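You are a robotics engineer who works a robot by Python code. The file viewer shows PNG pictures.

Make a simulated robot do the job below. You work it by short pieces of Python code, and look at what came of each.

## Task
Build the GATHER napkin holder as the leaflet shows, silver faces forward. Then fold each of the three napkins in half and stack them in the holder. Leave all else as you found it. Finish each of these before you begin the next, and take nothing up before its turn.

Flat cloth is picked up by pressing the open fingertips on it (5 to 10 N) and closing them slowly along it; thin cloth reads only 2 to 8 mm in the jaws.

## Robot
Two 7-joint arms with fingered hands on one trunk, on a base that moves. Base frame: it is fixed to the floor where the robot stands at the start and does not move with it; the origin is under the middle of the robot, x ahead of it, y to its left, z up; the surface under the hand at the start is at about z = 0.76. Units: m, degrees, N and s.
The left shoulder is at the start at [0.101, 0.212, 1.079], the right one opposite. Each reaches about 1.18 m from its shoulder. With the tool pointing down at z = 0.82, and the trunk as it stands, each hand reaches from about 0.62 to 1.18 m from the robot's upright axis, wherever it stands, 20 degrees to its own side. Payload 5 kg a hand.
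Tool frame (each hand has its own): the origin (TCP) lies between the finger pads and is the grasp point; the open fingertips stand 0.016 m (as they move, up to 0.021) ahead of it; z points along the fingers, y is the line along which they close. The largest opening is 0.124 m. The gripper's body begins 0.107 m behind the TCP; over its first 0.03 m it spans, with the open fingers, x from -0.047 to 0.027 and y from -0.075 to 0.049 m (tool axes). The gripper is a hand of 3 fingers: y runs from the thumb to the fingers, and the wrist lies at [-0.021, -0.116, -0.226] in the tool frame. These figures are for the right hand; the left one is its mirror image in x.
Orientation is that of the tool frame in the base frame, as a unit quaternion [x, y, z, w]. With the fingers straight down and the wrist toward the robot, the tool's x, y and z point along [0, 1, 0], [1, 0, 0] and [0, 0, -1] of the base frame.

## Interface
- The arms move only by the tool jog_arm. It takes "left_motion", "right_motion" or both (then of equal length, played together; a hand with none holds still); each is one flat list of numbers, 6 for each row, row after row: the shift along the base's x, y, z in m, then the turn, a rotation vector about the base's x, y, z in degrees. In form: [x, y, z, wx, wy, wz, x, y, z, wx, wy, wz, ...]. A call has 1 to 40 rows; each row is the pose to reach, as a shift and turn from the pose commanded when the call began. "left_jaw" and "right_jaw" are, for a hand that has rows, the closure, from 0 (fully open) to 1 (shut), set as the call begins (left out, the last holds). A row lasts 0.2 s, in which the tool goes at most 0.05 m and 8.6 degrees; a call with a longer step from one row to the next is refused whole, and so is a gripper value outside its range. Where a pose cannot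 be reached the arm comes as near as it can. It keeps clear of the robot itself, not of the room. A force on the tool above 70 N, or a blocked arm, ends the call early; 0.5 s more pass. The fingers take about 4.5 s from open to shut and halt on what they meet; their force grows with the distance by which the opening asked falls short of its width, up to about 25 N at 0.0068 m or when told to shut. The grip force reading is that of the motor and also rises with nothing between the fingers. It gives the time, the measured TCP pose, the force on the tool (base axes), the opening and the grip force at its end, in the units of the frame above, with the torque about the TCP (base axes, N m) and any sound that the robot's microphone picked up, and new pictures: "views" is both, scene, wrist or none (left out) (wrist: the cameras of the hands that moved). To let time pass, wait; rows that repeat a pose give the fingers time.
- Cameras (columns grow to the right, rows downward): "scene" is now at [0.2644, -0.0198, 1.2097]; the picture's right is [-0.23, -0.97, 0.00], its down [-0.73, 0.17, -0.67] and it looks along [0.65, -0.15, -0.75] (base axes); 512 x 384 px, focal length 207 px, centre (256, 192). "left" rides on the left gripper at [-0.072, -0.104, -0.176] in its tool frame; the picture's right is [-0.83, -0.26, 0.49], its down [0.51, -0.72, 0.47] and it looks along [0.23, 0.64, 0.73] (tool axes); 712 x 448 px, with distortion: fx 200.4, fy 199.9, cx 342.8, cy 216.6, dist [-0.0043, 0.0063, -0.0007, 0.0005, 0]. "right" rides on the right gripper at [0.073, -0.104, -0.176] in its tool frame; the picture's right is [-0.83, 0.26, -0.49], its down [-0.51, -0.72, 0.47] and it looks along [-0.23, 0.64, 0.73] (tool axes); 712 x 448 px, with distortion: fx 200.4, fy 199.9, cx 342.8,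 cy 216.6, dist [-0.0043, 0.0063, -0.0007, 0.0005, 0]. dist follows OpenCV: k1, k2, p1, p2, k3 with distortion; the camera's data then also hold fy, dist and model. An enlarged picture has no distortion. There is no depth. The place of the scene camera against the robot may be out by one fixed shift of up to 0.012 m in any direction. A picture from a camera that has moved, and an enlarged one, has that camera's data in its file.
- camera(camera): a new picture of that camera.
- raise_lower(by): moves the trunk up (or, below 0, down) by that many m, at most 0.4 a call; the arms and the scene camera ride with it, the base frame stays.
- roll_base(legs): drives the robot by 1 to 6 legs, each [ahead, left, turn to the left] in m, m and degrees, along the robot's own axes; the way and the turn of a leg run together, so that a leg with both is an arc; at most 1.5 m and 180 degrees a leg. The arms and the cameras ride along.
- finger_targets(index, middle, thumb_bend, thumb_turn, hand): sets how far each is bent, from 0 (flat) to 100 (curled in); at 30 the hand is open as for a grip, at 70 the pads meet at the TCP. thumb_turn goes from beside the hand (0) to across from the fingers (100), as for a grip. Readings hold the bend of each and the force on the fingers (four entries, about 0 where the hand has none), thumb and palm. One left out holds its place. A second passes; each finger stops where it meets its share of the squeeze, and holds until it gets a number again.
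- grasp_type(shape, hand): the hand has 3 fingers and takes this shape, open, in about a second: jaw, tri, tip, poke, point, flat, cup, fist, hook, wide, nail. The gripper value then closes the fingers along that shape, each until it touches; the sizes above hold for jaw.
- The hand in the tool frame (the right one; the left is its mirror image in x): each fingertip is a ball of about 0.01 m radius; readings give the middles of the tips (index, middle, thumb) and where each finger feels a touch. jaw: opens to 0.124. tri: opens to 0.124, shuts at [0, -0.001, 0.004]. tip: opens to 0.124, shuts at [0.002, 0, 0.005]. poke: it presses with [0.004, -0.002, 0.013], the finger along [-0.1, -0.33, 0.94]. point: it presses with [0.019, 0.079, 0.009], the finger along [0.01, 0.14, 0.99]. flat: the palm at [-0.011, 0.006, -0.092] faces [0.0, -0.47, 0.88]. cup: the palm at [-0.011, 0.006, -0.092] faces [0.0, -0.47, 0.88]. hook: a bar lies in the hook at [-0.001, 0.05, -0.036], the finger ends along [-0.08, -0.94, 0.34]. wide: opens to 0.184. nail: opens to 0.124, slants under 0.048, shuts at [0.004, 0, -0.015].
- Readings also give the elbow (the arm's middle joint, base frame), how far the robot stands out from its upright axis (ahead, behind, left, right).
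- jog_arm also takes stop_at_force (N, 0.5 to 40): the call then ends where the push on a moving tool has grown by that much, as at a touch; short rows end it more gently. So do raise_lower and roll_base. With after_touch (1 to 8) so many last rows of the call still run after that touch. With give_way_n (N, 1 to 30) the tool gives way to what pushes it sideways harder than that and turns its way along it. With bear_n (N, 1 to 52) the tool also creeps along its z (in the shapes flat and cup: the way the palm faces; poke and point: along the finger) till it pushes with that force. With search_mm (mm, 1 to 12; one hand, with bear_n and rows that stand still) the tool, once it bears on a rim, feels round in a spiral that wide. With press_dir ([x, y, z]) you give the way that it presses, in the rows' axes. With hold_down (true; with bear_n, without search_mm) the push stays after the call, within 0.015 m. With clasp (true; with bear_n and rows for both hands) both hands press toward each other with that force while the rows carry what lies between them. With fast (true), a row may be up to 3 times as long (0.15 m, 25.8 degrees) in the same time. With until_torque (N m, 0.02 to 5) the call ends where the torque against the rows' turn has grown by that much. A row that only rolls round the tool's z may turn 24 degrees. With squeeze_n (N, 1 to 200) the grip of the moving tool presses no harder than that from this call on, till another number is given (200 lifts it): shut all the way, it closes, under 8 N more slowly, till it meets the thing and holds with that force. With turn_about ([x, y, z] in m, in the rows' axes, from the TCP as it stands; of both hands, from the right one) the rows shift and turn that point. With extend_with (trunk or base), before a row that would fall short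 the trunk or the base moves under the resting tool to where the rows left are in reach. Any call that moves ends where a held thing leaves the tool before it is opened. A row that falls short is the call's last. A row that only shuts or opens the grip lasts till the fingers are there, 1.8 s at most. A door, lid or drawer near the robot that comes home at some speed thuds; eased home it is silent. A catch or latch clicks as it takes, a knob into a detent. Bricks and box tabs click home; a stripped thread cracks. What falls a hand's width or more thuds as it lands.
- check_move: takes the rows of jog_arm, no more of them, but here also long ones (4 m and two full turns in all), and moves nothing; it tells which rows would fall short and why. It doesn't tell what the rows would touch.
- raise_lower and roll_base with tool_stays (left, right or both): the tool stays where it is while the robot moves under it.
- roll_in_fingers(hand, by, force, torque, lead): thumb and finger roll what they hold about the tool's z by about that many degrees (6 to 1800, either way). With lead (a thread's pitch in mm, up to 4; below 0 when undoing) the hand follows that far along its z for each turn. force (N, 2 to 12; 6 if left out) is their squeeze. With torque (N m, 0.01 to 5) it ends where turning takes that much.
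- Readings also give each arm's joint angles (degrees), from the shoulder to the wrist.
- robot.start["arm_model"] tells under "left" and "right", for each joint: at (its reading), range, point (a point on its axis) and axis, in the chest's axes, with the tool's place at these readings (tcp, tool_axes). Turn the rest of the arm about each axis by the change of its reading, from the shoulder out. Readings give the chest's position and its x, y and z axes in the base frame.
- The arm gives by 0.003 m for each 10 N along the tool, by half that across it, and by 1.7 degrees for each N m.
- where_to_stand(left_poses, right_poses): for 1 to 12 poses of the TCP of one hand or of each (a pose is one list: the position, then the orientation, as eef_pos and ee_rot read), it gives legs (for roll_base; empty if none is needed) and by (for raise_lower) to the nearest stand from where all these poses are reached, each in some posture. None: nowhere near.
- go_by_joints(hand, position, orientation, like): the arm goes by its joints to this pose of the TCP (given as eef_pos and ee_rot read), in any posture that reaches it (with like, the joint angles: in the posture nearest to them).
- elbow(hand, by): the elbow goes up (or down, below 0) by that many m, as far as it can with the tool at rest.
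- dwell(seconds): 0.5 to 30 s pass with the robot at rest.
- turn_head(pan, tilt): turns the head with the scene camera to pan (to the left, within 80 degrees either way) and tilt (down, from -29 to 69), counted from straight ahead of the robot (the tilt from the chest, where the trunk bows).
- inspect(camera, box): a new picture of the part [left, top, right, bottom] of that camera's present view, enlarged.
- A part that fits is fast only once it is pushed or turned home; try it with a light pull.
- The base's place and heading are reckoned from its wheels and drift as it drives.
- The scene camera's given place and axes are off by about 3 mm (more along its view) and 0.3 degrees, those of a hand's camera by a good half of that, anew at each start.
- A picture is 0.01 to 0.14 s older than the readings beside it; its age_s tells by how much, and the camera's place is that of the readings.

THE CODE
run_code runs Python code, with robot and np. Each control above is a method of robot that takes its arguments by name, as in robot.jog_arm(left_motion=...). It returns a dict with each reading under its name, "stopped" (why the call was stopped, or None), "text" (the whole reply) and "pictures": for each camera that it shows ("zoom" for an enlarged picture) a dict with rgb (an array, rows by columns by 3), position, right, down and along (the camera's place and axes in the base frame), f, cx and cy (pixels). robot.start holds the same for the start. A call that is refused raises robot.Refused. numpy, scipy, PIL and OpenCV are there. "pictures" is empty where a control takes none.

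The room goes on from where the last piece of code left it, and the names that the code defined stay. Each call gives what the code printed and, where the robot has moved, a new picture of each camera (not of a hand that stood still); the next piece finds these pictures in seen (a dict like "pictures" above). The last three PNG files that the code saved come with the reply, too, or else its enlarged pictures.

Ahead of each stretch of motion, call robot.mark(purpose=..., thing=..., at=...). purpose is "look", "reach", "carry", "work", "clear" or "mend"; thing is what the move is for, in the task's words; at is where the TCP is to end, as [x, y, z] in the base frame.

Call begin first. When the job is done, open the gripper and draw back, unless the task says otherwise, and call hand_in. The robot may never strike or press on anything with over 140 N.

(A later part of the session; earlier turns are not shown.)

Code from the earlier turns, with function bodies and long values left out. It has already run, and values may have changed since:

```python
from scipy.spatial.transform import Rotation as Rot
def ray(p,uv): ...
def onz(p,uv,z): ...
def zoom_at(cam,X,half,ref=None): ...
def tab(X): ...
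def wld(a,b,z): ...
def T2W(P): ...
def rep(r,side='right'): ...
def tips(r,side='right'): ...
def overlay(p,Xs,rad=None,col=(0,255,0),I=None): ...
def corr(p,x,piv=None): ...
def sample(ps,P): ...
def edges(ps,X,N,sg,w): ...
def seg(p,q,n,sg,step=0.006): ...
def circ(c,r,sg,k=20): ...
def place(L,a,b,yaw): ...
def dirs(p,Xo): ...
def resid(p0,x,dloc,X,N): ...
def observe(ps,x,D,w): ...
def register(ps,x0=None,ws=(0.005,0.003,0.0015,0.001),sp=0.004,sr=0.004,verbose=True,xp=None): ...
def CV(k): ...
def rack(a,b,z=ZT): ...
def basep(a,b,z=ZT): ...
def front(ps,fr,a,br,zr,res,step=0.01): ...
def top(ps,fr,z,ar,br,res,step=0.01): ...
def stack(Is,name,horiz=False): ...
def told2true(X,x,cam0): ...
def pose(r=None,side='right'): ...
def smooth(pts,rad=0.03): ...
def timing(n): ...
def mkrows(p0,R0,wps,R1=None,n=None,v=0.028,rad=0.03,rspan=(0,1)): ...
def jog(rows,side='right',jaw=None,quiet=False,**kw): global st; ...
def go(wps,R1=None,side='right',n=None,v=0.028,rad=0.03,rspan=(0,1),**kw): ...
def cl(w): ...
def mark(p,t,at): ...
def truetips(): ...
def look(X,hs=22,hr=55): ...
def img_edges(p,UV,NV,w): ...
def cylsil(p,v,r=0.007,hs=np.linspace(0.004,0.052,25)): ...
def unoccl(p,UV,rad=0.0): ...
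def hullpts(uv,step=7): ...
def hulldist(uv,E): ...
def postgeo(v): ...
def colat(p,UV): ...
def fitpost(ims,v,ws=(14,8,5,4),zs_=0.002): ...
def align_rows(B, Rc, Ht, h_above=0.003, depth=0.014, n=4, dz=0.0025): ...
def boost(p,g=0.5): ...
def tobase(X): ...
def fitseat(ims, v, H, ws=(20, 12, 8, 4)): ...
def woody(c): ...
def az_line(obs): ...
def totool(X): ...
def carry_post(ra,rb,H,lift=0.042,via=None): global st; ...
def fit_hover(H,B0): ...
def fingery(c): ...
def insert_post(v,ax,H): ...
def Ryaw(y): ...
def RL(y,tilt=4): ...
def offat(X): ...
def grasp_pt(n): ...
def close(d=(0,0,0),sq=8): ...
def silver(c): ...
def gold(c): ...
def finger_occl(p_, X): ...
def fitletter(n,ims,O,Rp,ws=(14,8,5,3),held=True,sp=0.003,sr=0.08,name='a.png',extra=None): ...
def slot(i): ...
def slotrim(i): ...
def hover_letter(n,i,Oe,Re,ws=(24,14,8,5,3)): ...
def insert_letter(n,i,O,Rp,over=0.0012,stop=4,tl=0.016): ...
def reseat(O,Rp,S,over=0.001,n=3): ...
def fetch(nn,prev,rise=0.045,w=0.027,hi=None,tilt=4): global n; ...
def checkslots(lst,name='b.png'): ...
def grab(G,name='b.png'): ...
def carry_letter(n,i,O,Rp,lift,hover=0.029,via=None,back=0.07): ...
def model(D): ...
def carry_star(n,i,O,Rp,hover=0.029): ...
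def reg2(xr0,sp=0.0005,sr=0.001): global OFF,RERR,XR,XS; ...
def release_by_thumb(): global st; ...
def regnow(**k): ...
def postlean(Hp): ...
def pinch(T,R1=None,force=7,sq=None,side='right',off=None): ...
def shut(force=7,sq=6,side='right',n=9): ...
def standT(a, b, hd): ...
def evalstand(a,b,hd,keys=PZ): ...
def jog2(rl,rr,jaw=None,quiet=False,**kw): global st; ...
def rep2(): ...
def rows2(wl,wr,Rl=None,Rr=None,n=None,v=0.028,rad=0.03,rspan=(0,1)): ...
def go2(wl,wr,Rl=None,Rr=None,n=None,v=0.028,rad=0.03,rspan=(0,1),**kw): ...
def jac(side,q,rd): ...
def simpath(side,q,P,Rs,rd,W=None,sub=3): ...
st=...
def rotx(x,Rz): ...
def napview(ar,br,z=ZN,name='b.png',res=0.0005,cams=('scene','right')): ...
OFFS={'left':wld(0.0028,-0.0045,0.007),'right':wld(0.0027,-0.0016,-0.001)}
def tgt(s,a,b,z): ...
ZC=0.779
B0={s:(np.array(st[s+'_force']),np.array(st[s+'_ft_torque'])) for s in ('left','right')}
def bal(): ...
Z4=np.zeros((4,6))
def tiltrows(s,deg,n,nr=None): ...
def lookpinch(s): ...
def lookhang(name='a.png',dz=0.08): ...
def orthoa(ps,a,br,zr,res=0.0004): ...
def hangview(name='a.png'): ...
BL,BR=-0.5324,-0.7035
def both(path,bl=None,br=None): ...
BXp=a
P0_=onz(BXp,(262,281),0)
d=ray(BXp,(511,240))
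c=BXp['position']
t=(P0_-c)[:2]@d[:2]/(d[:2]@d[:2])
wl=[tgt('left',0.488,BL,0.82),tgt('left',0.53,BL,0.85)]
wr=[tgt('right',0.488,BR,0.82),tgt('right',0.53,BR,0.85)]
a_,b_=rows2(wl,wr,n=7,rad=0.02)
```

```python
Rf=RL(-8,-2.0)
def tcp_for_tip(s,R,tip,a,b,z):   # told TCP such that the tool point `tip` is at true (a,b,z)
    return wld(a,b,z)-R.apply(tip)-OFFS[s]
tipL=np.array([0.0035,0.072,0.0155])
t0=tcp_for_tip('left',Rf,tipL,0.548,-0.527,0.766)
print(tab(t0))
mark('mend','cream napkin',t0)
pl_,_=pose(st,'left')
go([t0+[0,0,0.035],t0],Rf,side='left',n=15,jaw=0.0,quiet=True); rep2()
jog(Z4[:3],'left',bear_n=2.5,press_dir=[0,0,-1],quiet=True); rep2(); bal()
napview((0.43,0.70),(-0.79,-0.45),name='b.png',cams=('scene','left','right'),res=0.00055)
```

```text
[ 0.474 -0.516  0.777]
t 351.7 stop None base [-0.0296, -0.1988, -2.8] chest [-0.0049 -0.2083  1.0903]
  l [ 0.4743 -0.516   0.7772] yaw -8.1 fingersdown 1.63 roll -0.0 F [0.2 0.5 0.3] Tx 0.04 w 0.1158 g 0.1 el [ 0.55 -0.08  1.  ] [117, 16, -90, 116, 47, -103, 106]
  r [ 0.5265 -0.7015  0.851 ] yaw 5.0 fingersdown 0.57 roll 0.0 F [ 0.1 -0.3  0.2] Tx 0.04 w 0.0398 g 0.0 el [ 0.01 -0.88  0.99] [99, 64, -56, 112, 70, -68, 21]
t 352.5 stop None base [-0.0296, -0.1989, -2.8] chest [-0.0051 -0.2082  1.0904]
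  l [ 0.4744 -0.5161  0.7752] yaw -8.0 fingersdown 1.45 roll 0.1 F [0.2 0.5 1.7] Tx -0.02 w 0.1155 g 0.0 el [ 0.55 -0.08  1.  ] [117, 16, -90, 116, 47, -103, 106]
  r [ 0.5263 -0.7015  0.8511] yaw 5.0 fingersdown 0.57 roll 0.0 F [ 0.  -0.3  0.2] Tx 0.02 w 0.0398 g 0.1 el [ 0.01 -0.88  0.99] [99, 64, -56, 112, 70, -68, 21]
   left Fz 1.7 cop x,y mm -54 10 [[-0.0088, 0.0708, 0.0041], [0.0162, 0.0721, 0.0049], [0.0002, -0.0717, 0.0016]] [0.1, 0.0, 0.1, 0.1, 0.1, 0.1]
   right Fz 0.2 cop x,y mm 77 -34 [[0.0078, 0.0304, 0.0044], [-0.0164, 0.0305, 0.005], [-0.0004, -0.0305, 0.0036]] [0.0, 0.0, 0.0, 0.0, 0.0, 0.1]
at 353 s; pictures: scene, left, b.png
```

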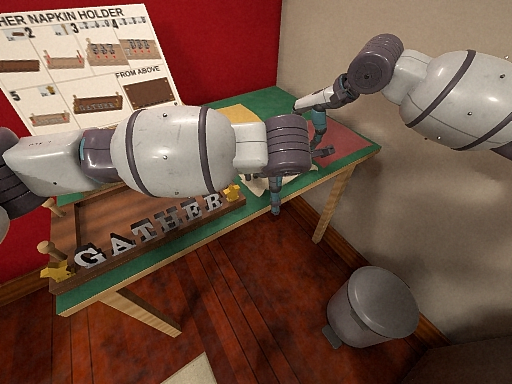

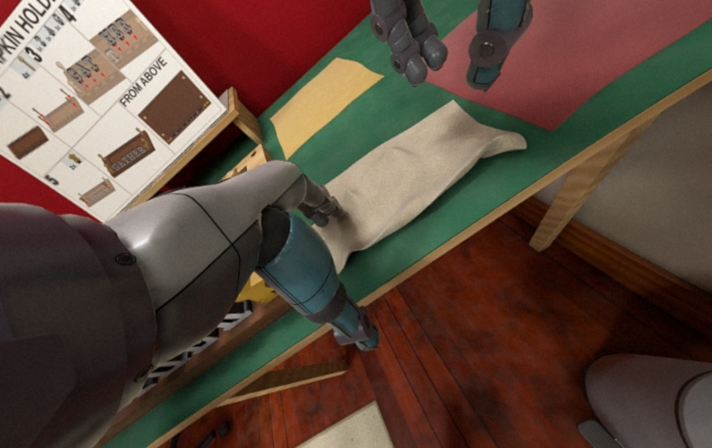

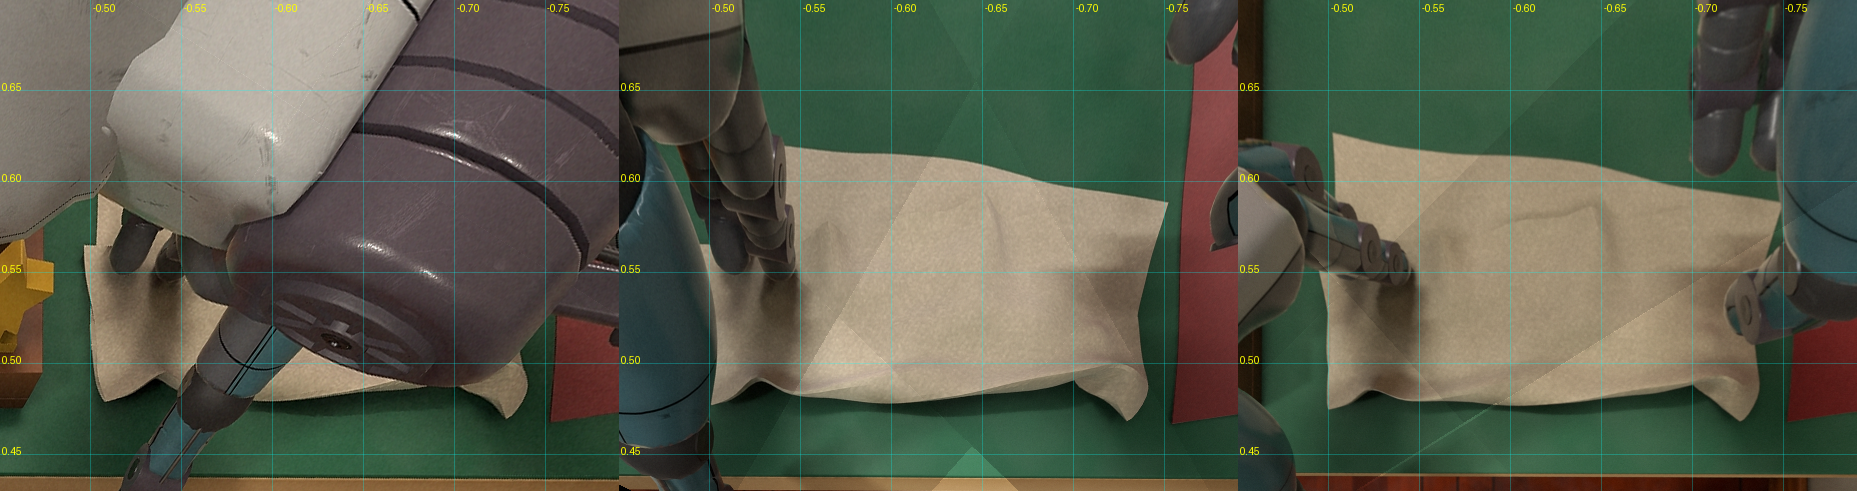

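```python
pl_,_=pose(st,'left'); t1=pl_+wld(0.060,-0.004,0)
mark('work','cream napkin',t1)
go([t1],None,side='left',n=10,bear_n=2.5,press_dir=[0,0,-1],quiet=True); rep2(); bal()
napview((0.43,0.70),(-0.79,-0.45),name='b.png',cams=('scene','left','right'),res=0.00055)
```

```text
t 355.9 stop None base [-0.0296, -0.1988, -2.8] chest [-0.0051 -0.2082  1.0904]
  l [ 0.5339 -0.5201  0.775 ] yaw -8.1 fingersdown 1.37 roll 0.2 F [-1.1  0.6  3.1] Tx -0.2 w 0.116 g 0.1 el [ 0.55 -0.06  1.  ] [117, 18, -89, 110, 46, -98, 100]
  r [ 0.5263 -0.7015  0.8511] yaw 5.0 fingersdown 0.41 roll -0.0 F [ 0.1 -0.3  0.2] Tx 0.03 w 0.0398 g 0.0 el [ 0.01 -0.88  0.99] [99, 64, -56, 112, 70, -68, 21]
   left Fz 3.1 cop x,y mm -16 66 [[-0.0088, 0.0708, 0.0041], [0.0159, 0.0719, 0.0052], [0.0002, -0.0717, 0.0016]] [0.0, 0.0, 0.0, 0.0, 0.0, 0.1]
   right Fz 0.2 cop x,y mm 66 -60 [[0.0078, 0.0304, 0.0044], [-0.0164, 0.0305, 0.005], [-0.0004, -0.0305, 0.0036]] [0.0, 0.0, 0.0, 0.0, 0.1, 0.0]
at 357 s; pictures: scene, left, b.png
```

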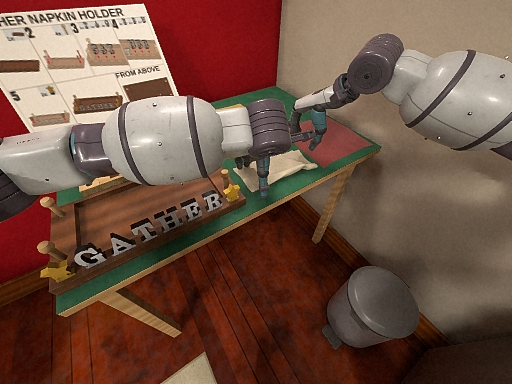

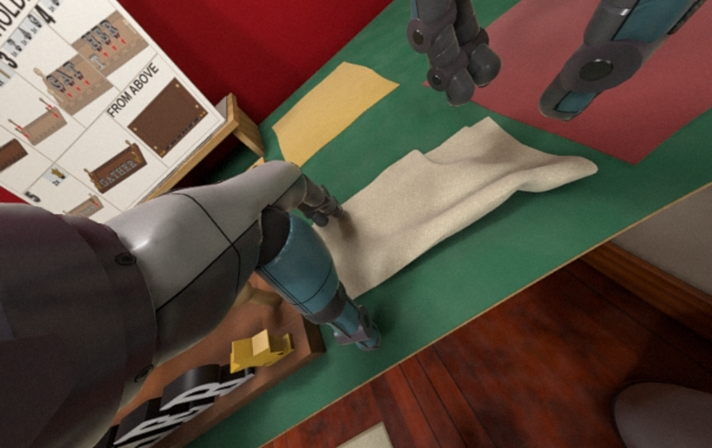

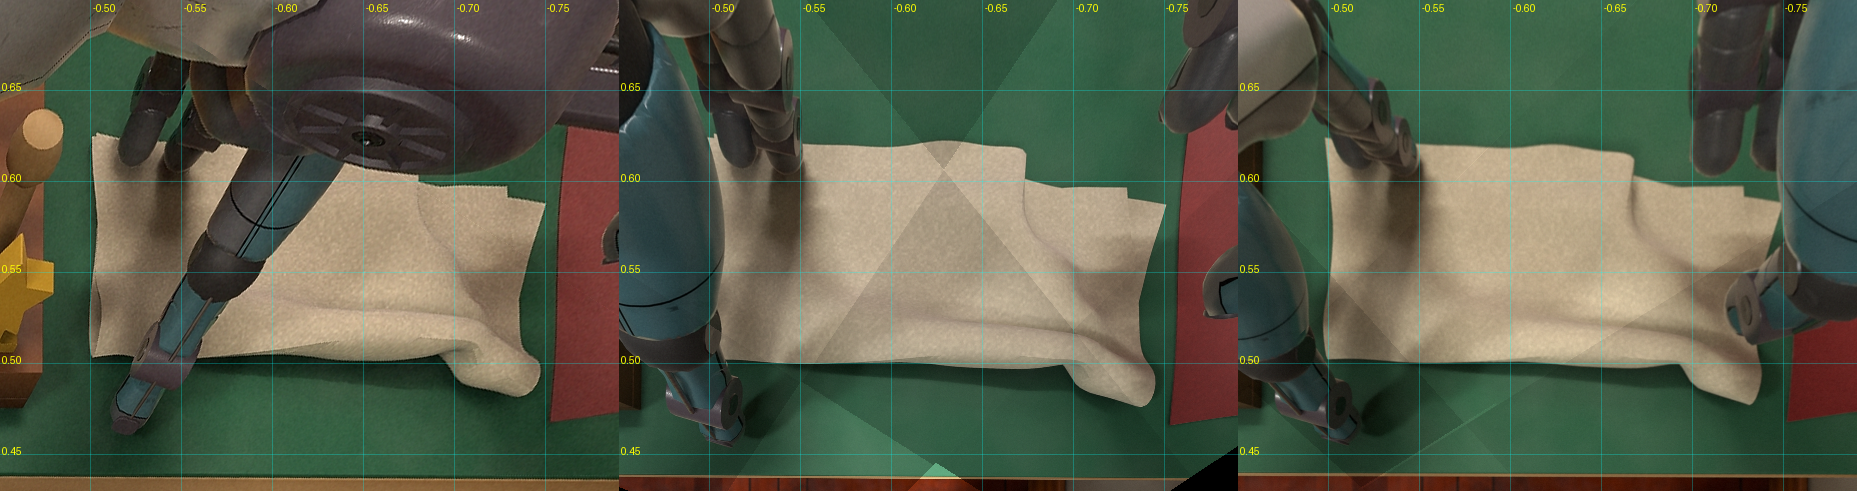

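```python
napview((0.73,1.05),(-0.78,-0.44),name='b.png',cams=('scene','left','right'),res=0.00055)
pl_,_=pose(st,'left'); pr_,_=pose(st,'right')
tl,tr=tgt('left',0.888,-0.535,ZC+0.003),tgt('right',0.887,-0.717,ZC+0.003)
RY=rows2([pl_+[0,0,0.05],tl+wld(-0.02,0,0.06),tl],[tr+wld(-0.02,0,0.065),tr],RL(-12,-0.1),RL(3,0.2),v=0.022,rad=0.04)
print(len(RY[0]),robot.check_move(left_motion=list(map(float,RY[0].ravel())),right_motion=list(map(float,RY[1].ravel())))['text'])
```

```text
20 every row is in reach
left fingertips at the last pose, as now bent (base frame): [[1.071, -0.26, 0.77], [1.07, -0.236, 0.768], [0.928, -0.263, 0.773]]
right fingertips at the last pose, as now bent (base frame): [[1.077, -0.417, 0.778], [1.085, -0.44, 0.778], [1.022, -0.445, 0.779]]
at 360 s; pictures: scene, b.png
```

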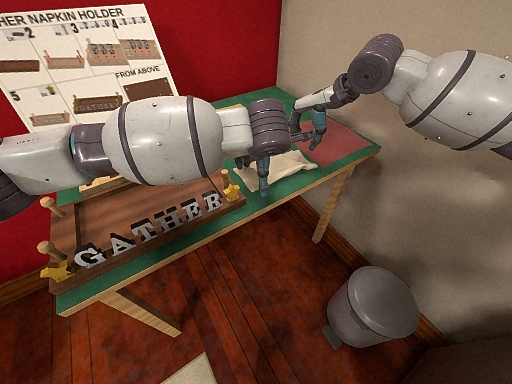

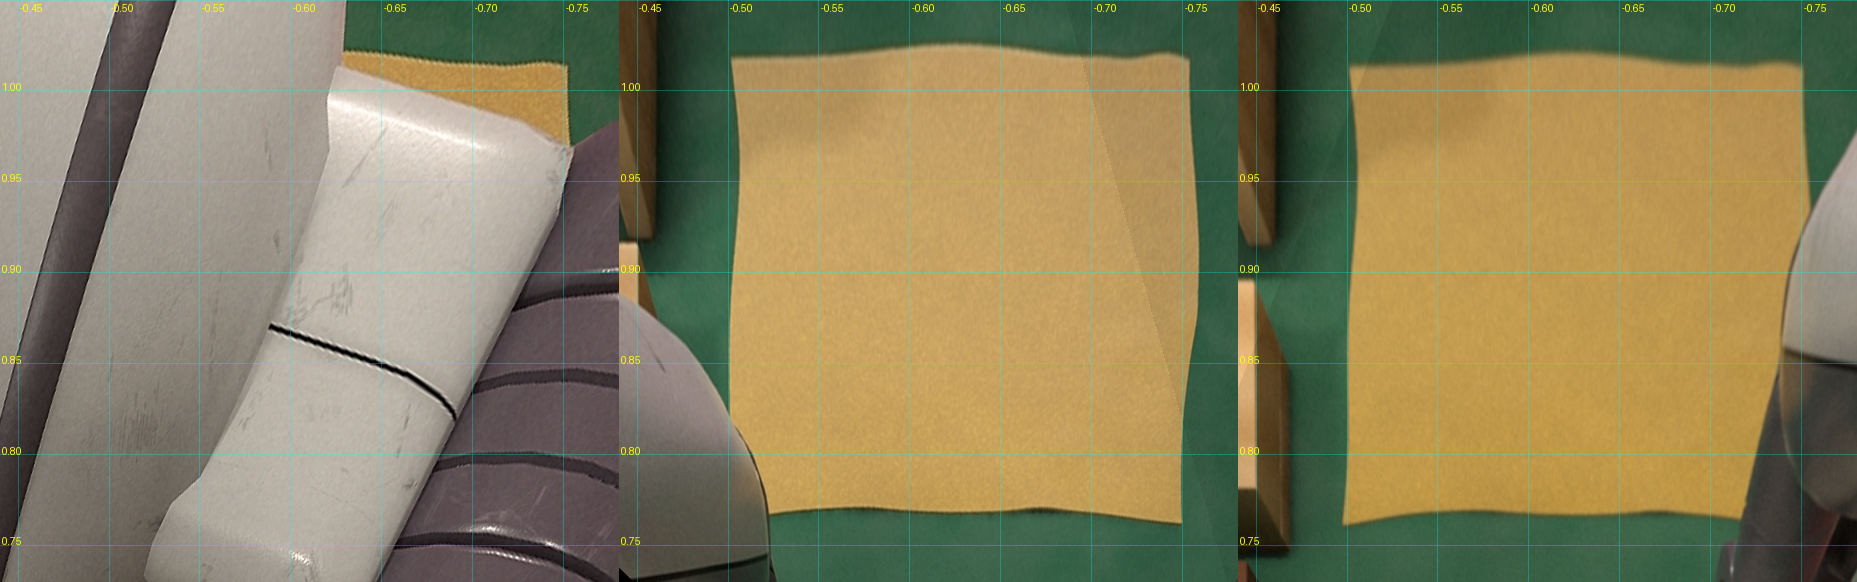

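```python
tl,tr=tgt('left',0.891,-0.533,ZC+0.004),tgt('right',0.890,-0.724,ZC+0.004)
mark('reach','yellow napkin',tr)
go2([pl_+[0,0,0.03]],[pr_+wld(0.012,0,0.002)],n=3,quiet=True)
pl_,_=pose(st,'left')
go2([pl_+wld(0.03,-0.004,0.035),tl+wld(-0.02,0,0.06),tl],[tr+wld(-0.02,0,0.065),tr],RL(-12,-0.1),RL(3,0.2),v=0.024,rad=0.04,jaw=cl(0.056))
def base0():
    global B0
    B0={s:(np.array(st[s+'_force']),np.array(st[s+'_ft_torque'])) for s in ('left','right')}
def bal():
    out={}
    for s in ('left','right'):
        M=Rot.from_quat(st[s+'_ee_rot']).as_matrix(); F=st[s+'_force'][2]-B0[s][0][2]; T=np.array(st[s+'_ft_torque'])
        cy=-(T@M[:,0])/max(F,0.5)
        out[s]=(F,0,cy); print('  ',s,'Fz',round(F,1),'cop y mm',round(cy*1000),st[s+'_fingertips'],st[s+'_finger forces'],st.get(s+'_mean force'))
    return out
base0()
mark('work','yellow napkin',tr)
if st['stopped'] is None:
    jog2(np.zeros((5,6)),np.zeros((5,6)),bear_n=3.5,press_dir=[0,0,-1]); o=bal()
def look2(name='a.png'):
    pl,_=pose(st,'left'); pr,_=pose(st,'right')
    a=zoom_at('right',pl,80); b=zoom_at('left',pr,80); stack([a['rgb'],b['rgb']],name,True)
look2()
```

```text
t 365.3 stop None base [-0.0295, -0.1989, -2.8] chest [-0.0046 -0.2086  1.0894]
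  l [ 0.888  -0.529   0.7759] yaw -11.7 fingersdown 0.47 roll 0.3 F [ 0.2  0.6 -0.2] Tx -0.01 w 0.0558 g 0.0 el [ 0.55 -0.11  1.02] [119, 12, -85, 56, 52, -67, 58]
  r [ 0.887  -0.7232  0.7841] yaw 3.2 fingersdown -0.51 roll 0.1 F [-0.1  0.   0.4] Tx 0.01 w 0.0548 g 0.0 el [ 0.34 -0.67  0.99] [114, 17, -58, 35, 67, -58, -11]
t 366.4 stop None base [-0.0296, -0.1989, -2.8] chest [-0.0051 -0.2079  1.0896]
  l [ 0.888  -0.5284  0.7706] yaw -11.8 fingersdown 0.32 roll 0.2 F [0.3 0.9 2.2] Tx -0.1 w 0.0558 g 0.1 el [ 0.55 -0.11  1.01] [118, 12, -85, 56, 51, -67, 58]
  r [ 0.8869 -0.7227  0.7798] yaw 3.2 fingersdown -0.51 roll 0.1 F [ 0.  -0.3  3.7] Tx 0.1 w 0.055 g 0.2 el [ 0.34 -0.67  0.99] [113, 17, -58, 35, 67, -58, -12]
   left Fz 2.4 cop y mm 43 [[-0.0094, 0.037, 0.0051], [0.015, 0.0373, 0.0051], [0.0002, -0.0392, 0.004]] [0.0, 0.0, 0.0, 0.1, 0.1, 0.0] [-0.1, 0.48, 0.35]
   right Fz 3.3 cop y mm -30 [[0.0075, 0.0361, 0.0061], [-0.0157, 0.0361, 0.005], [0.0001, -0.0387, 0.0042]] [0.1, 0.0, 0.0, 0.0, 0.6, 0.0] [0.04, -0.11, 0.81]
at 366 s; pictures: scene, right, left, a.png
```

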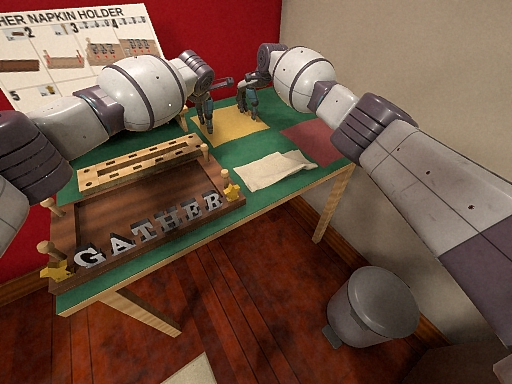

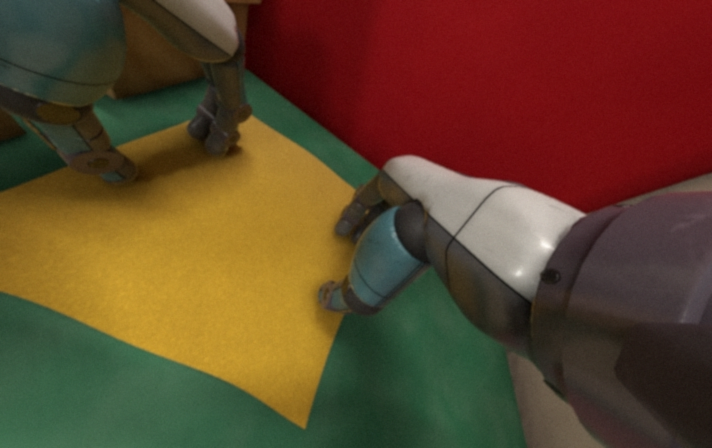

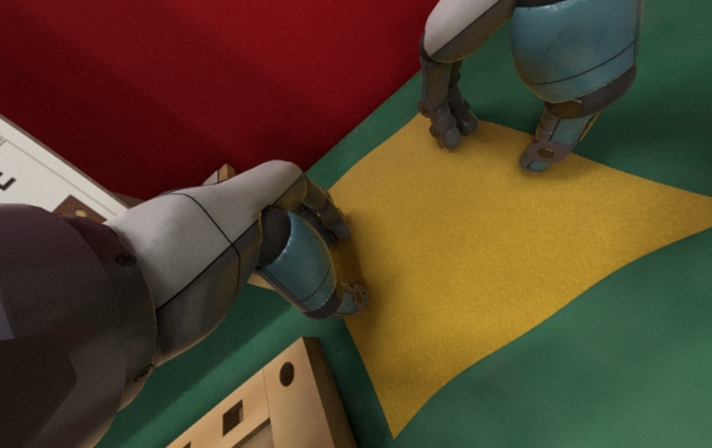

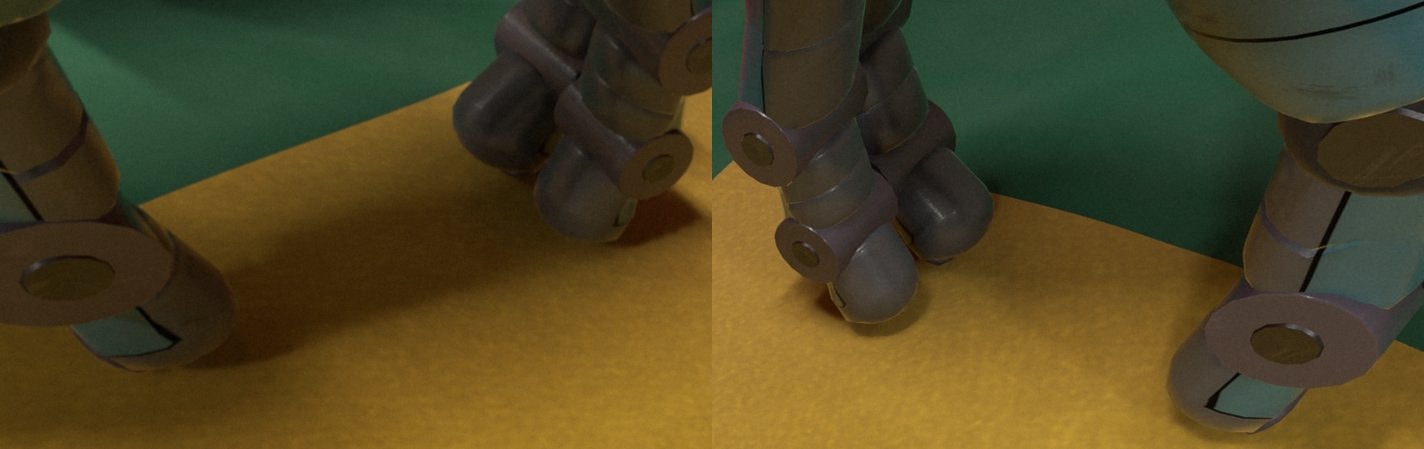

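```python
jog2(tiltrows('left',-0.55,3,1),tiltrows('right',0.5,3,1),bear_n=3.5,press_dir=[0,0,-1]); o=bal()
if st['stopped'] is None and all(v[0]>1.8 and abs(v[2])<0.024 for v in o.values()):
    jog2(tiltrows('left',0.4,9),tiltrows('right',0.4,9),jaw=1.0,bear_n=3.5,press_dir=[0,0,-1]); bal()
    napview((0.73,1.05),(-0.78,-0.44),name='b.png',cams=('scene','left','right'),res=0.00055)
look2()
```

```text
t 367.2 stop None base [-0.0296, -0.1989, -2.8] chest [-0.0053 -0.2081  1.0895]
  l [ 0.888  -0.528   0.7704] yaw -11.9 fingersdown -0.16 roll -0.0 F [0.3 0.6 3.7] Tx 0.14 w 0.056 g 0.1 el [ 0.55 -0.11  1.01] [118, 12, -85, 56, 51, -66, 58]
  r [ 0.8866 -0.7228  0.7798] yaw 3.2 fingersdown -0.28 roll 0.2 F [ 0.7 -0.4  3.2] Tx -0.05 w 0.0558 g 0.0 el [ 0.34 -0.67  0.99] [113, 17, -58, 34, 67, -58, -12]
   left Fz 3.9 cop y mm -36 [[-0.0094, 0.037, 0.0051], [0.0152, 0.0378, 0.0048], [0.0002, -0.0392, 0.004]] [0.0, 0.0, 0.1, 0.0, 1.4, 0.0] [0.01, 0.48, 3.84]
   right Fz 2.8 cop y mm 17 [[0.0075, 0.0361, 0.0061], [-0.0164, 0.0376, 0.0052], [0.0001, -0.0387, 0.0042]] [0.0, 0.1, 0.0, 0.0, 0.0, 0.0] [0.94, -0.43, 2.92]
at 367 s; pictures: scene, a.png
```

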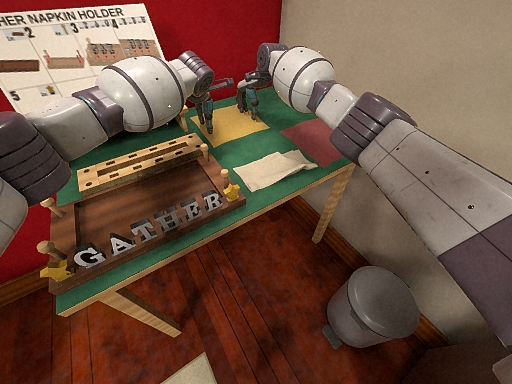

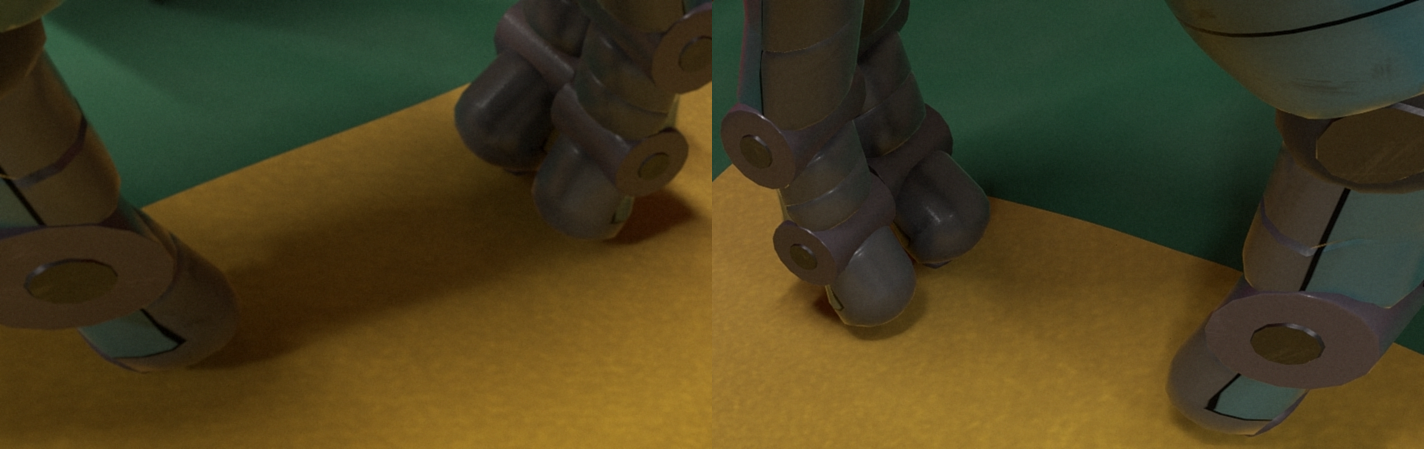

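```python
L_=tiltrows('left',0.3,9,1); L_[:,3:]+=tiltrows('left',0.3,9)[:,3:]
jog2(L_,tiltrows('right',0.4,9),jaw=1.0,bear_n=3,press_dir=[0,0,-1]); bal()
napview((0.73,1.05),(-0.78,-0.44),name='b.png',cams=('scene','left','right'),res=0.00055)
look2()
```

```text
t 369.5 stop None base [-0.0295, -0.1988, -2.8] chest [-0.0053 -0.2078  1.0895]
  l [ 0.8876 -0.5284  0.7713] yaw -11.7 fingersdown 0.33 roll -0.1 F [-1.6  0.4  3.3] Tx 0.09 w 0.0 g 8.6 el [ 0.55 -0.11  1.01] [118, 12, -85, 56, 51, -67, 58]
  r [ 0.8865 -0.7226  0.7801] yaw 3.2 fingersdown 0.13 roll 0.2 F [0.5 0.2 1.2] Tx -0.04 w 0.006 g 21.1 el [ 0.34 -0.67  0.99] [114, 16, -58, 33, 67, -58, -12]
   left Fz 3.5 cop y mm -25 [[-0.0085, 0.0051, 0.0064], [0.0159, 0.0055, 0.0041], [0.0, -0.0191, 0.0049]] [0.1, 0.0, 0.0, 0.0, 0.4, 0.0] None
   right Fz 0.8 cop y mm 55 [[0.0087, 0.0207, 0.0049], [-0.0162, 0.0041, 0.0055], [-0.0004, -0.0129, 0.0033]] [0.0, 0.0, 0.0, 0.0, 0.0, 0.0] None
at 370 s; pictures: scene, right, left, b.png, a.png
```

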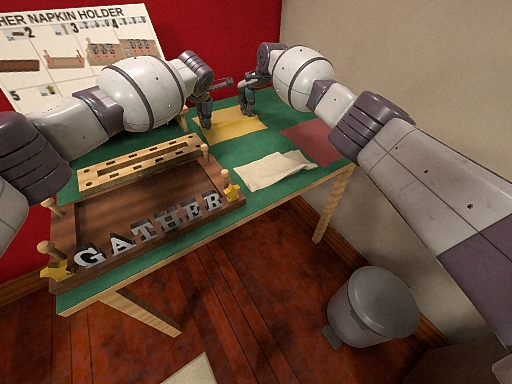

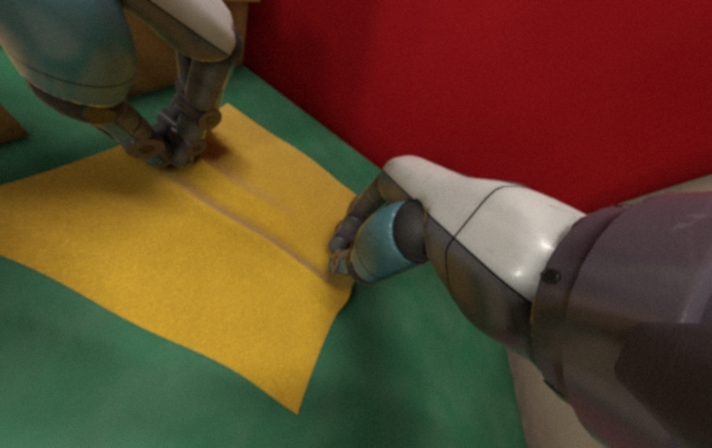

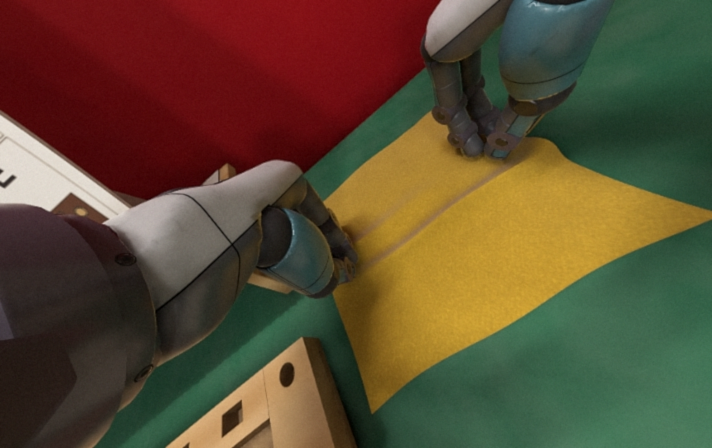

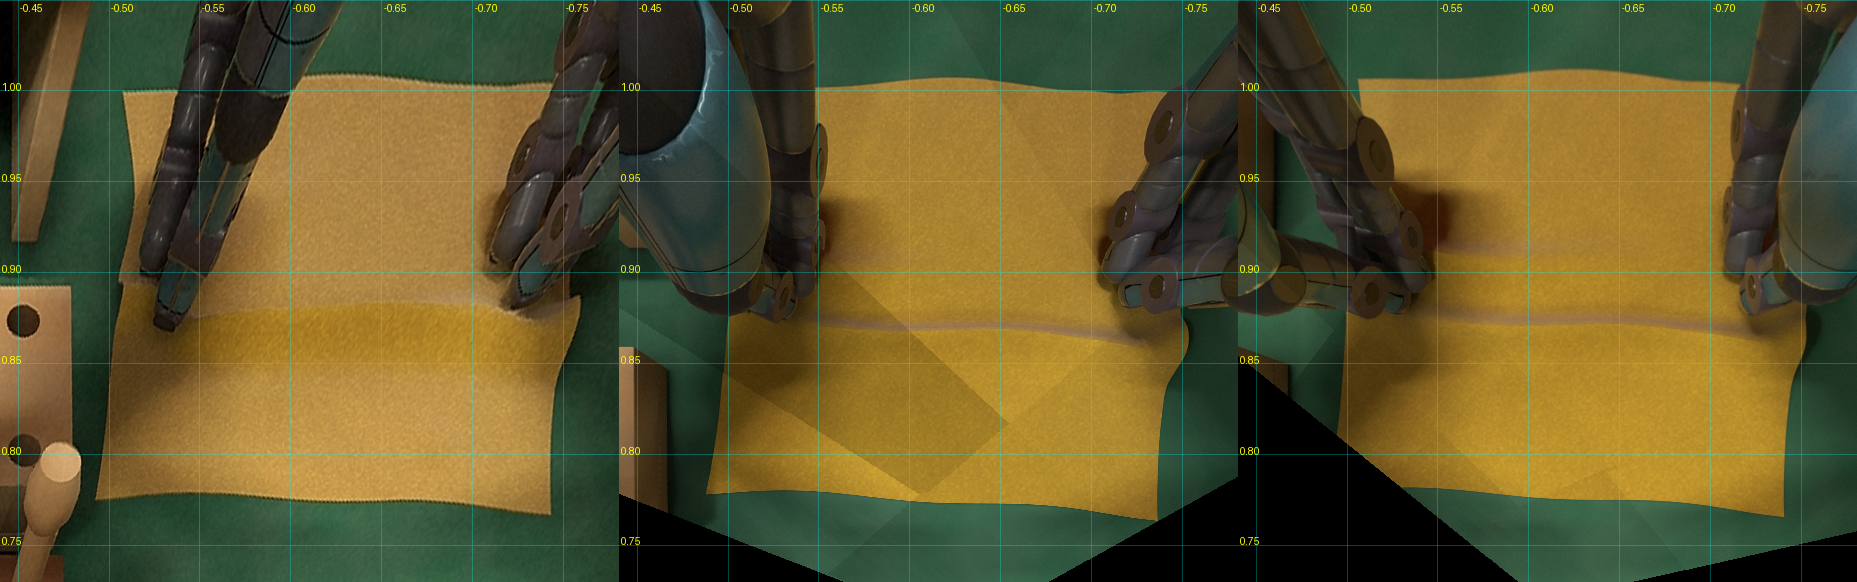

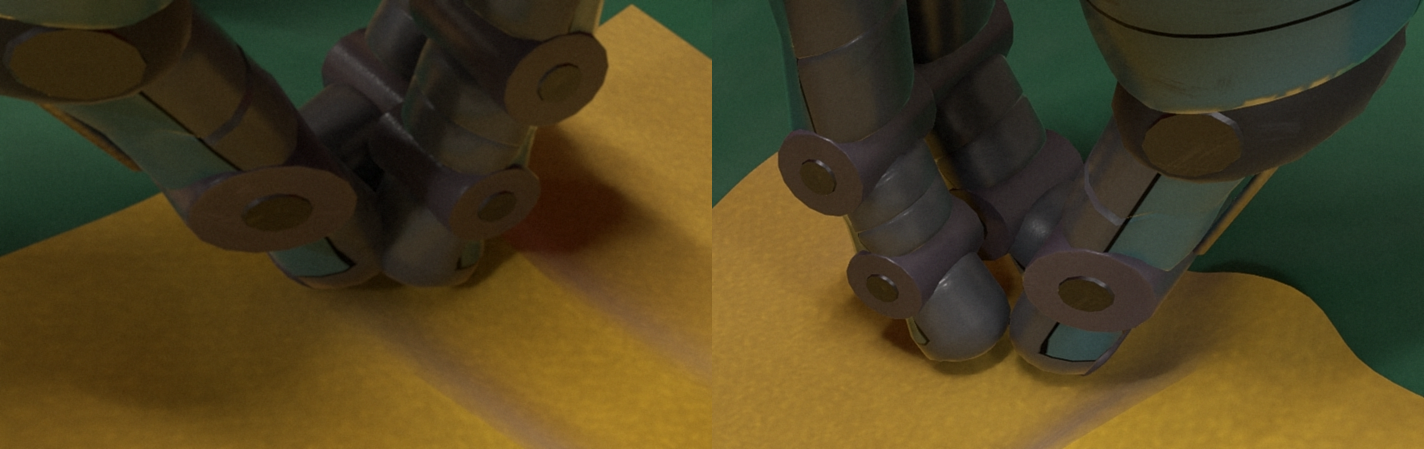

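```python
pl_,_=pose(st,'left'); pr_,_=pose(st,'right')
tl,tr=tgt('left',0.885,-0.533,ZC+0.0005),tgt('right',0.881,-0.722,ZC+0.002)
mark('mend','yellow napkin',tr)
a_,b_=rows2([pl_+[0,0,0.028]],[pr_+[0,0,0.028]],n=3)
jog2(a_,b_,quiet=True); print(st['stopped'])
napview((0.73,1.05),(-0.78,-0.44),name='b.png',cams=('scene','left','right'),res=0.00055); look2()
```

```text
stopped in row 2 (right hand): the held thing left the tool; the commanded pose is now the measured one
at 373 s; pictures: scene, right, left, b.png, a.png
```

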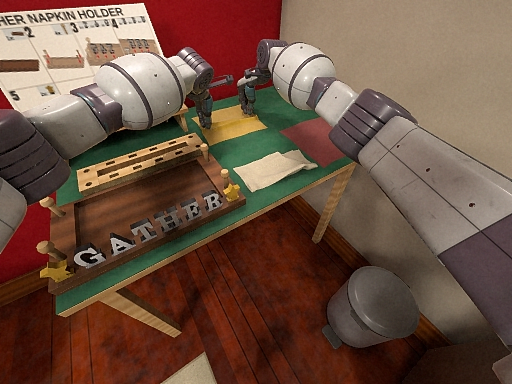

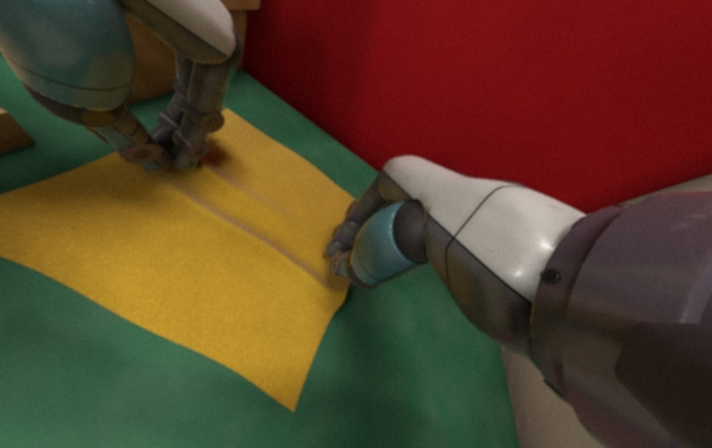

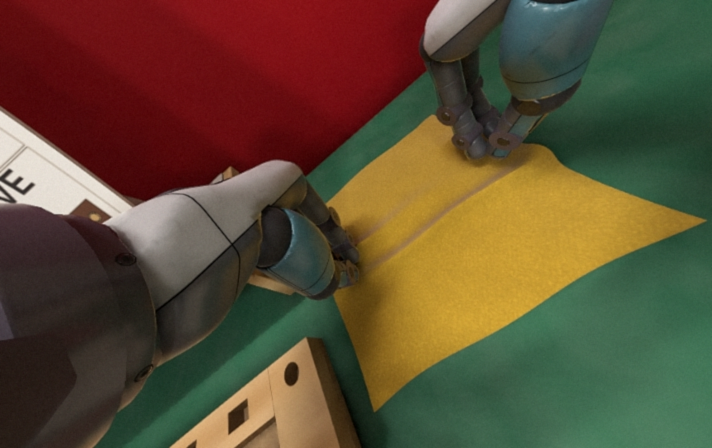

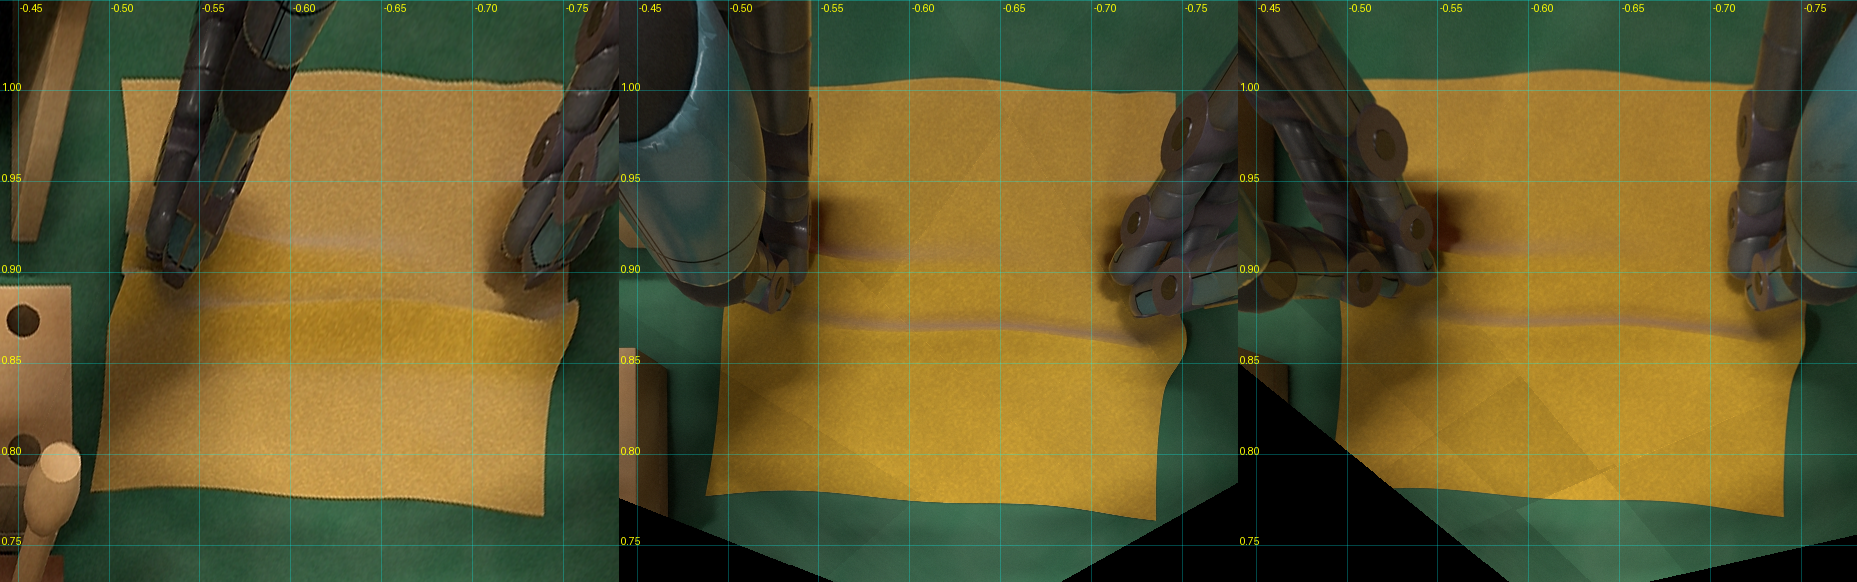

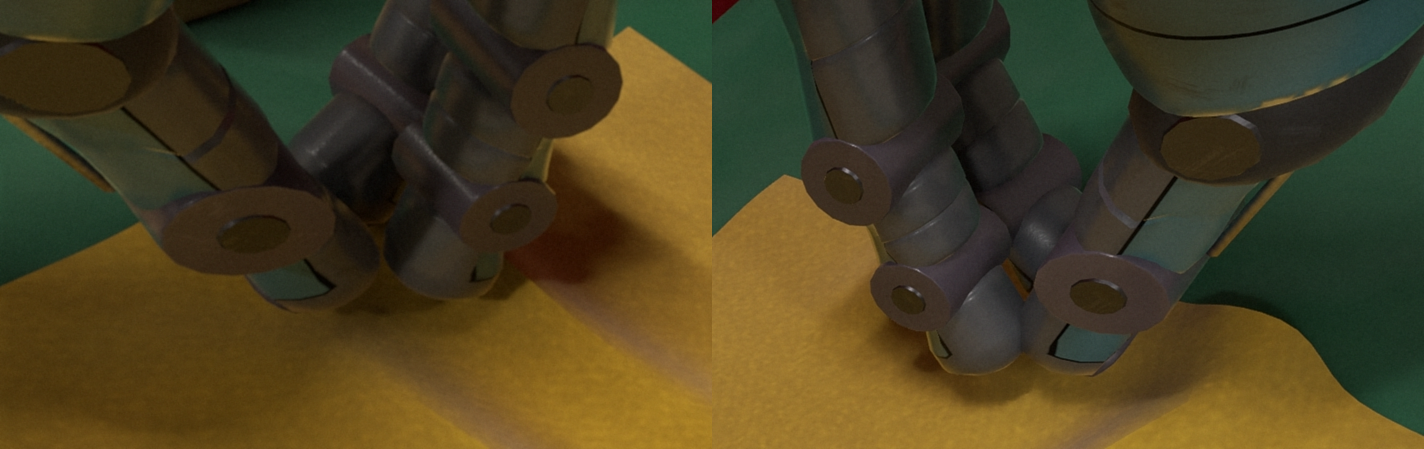

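```python
tl,tr=tgt('left',0.889,-0.533,ZC+0.0005),tgt('right',0.883,-0.720,ZC+0.002)
go2([tl+[0,0,0.03]],[tr+[0,0,0.03]],RL(-12,0.3),RL(3,0.5),n=12,jaw=cl(0.08))
napview((0.73,1.05),(-0.78,-0.44),name='b.png',cams=('scene','left','right'),res=0.00055); look2()
```

```text
t 378.0 stop None base [-0.0296, -0.1988, -2.8] chest [-0.0046 -0.2082  1.0894]
  l [ 0.887  -0.5291  0.8021] yaw -11.7 fingersdown -0.32 roll -0.2 F [0.3 0.4 0.2] Tx 0.05 w 0.0805 g 0.0 el [ 0.55 -0.1   1.03] [120, 13, -83, 58, 51, -69, 58]
  r [ 0.881  -0.7186  0.8115] yaw 3.1 fingersdown -0.23 roll -0.1 F [0.  0.  0.2] Tx 0.03 w 0.0788 g 0.1 el [ 0.33 -0.68  1.  ] [114, 19, -58, 39, 66, -61, -8]
at 378 s; pictures: scene, right, left, b.png, a.png
```

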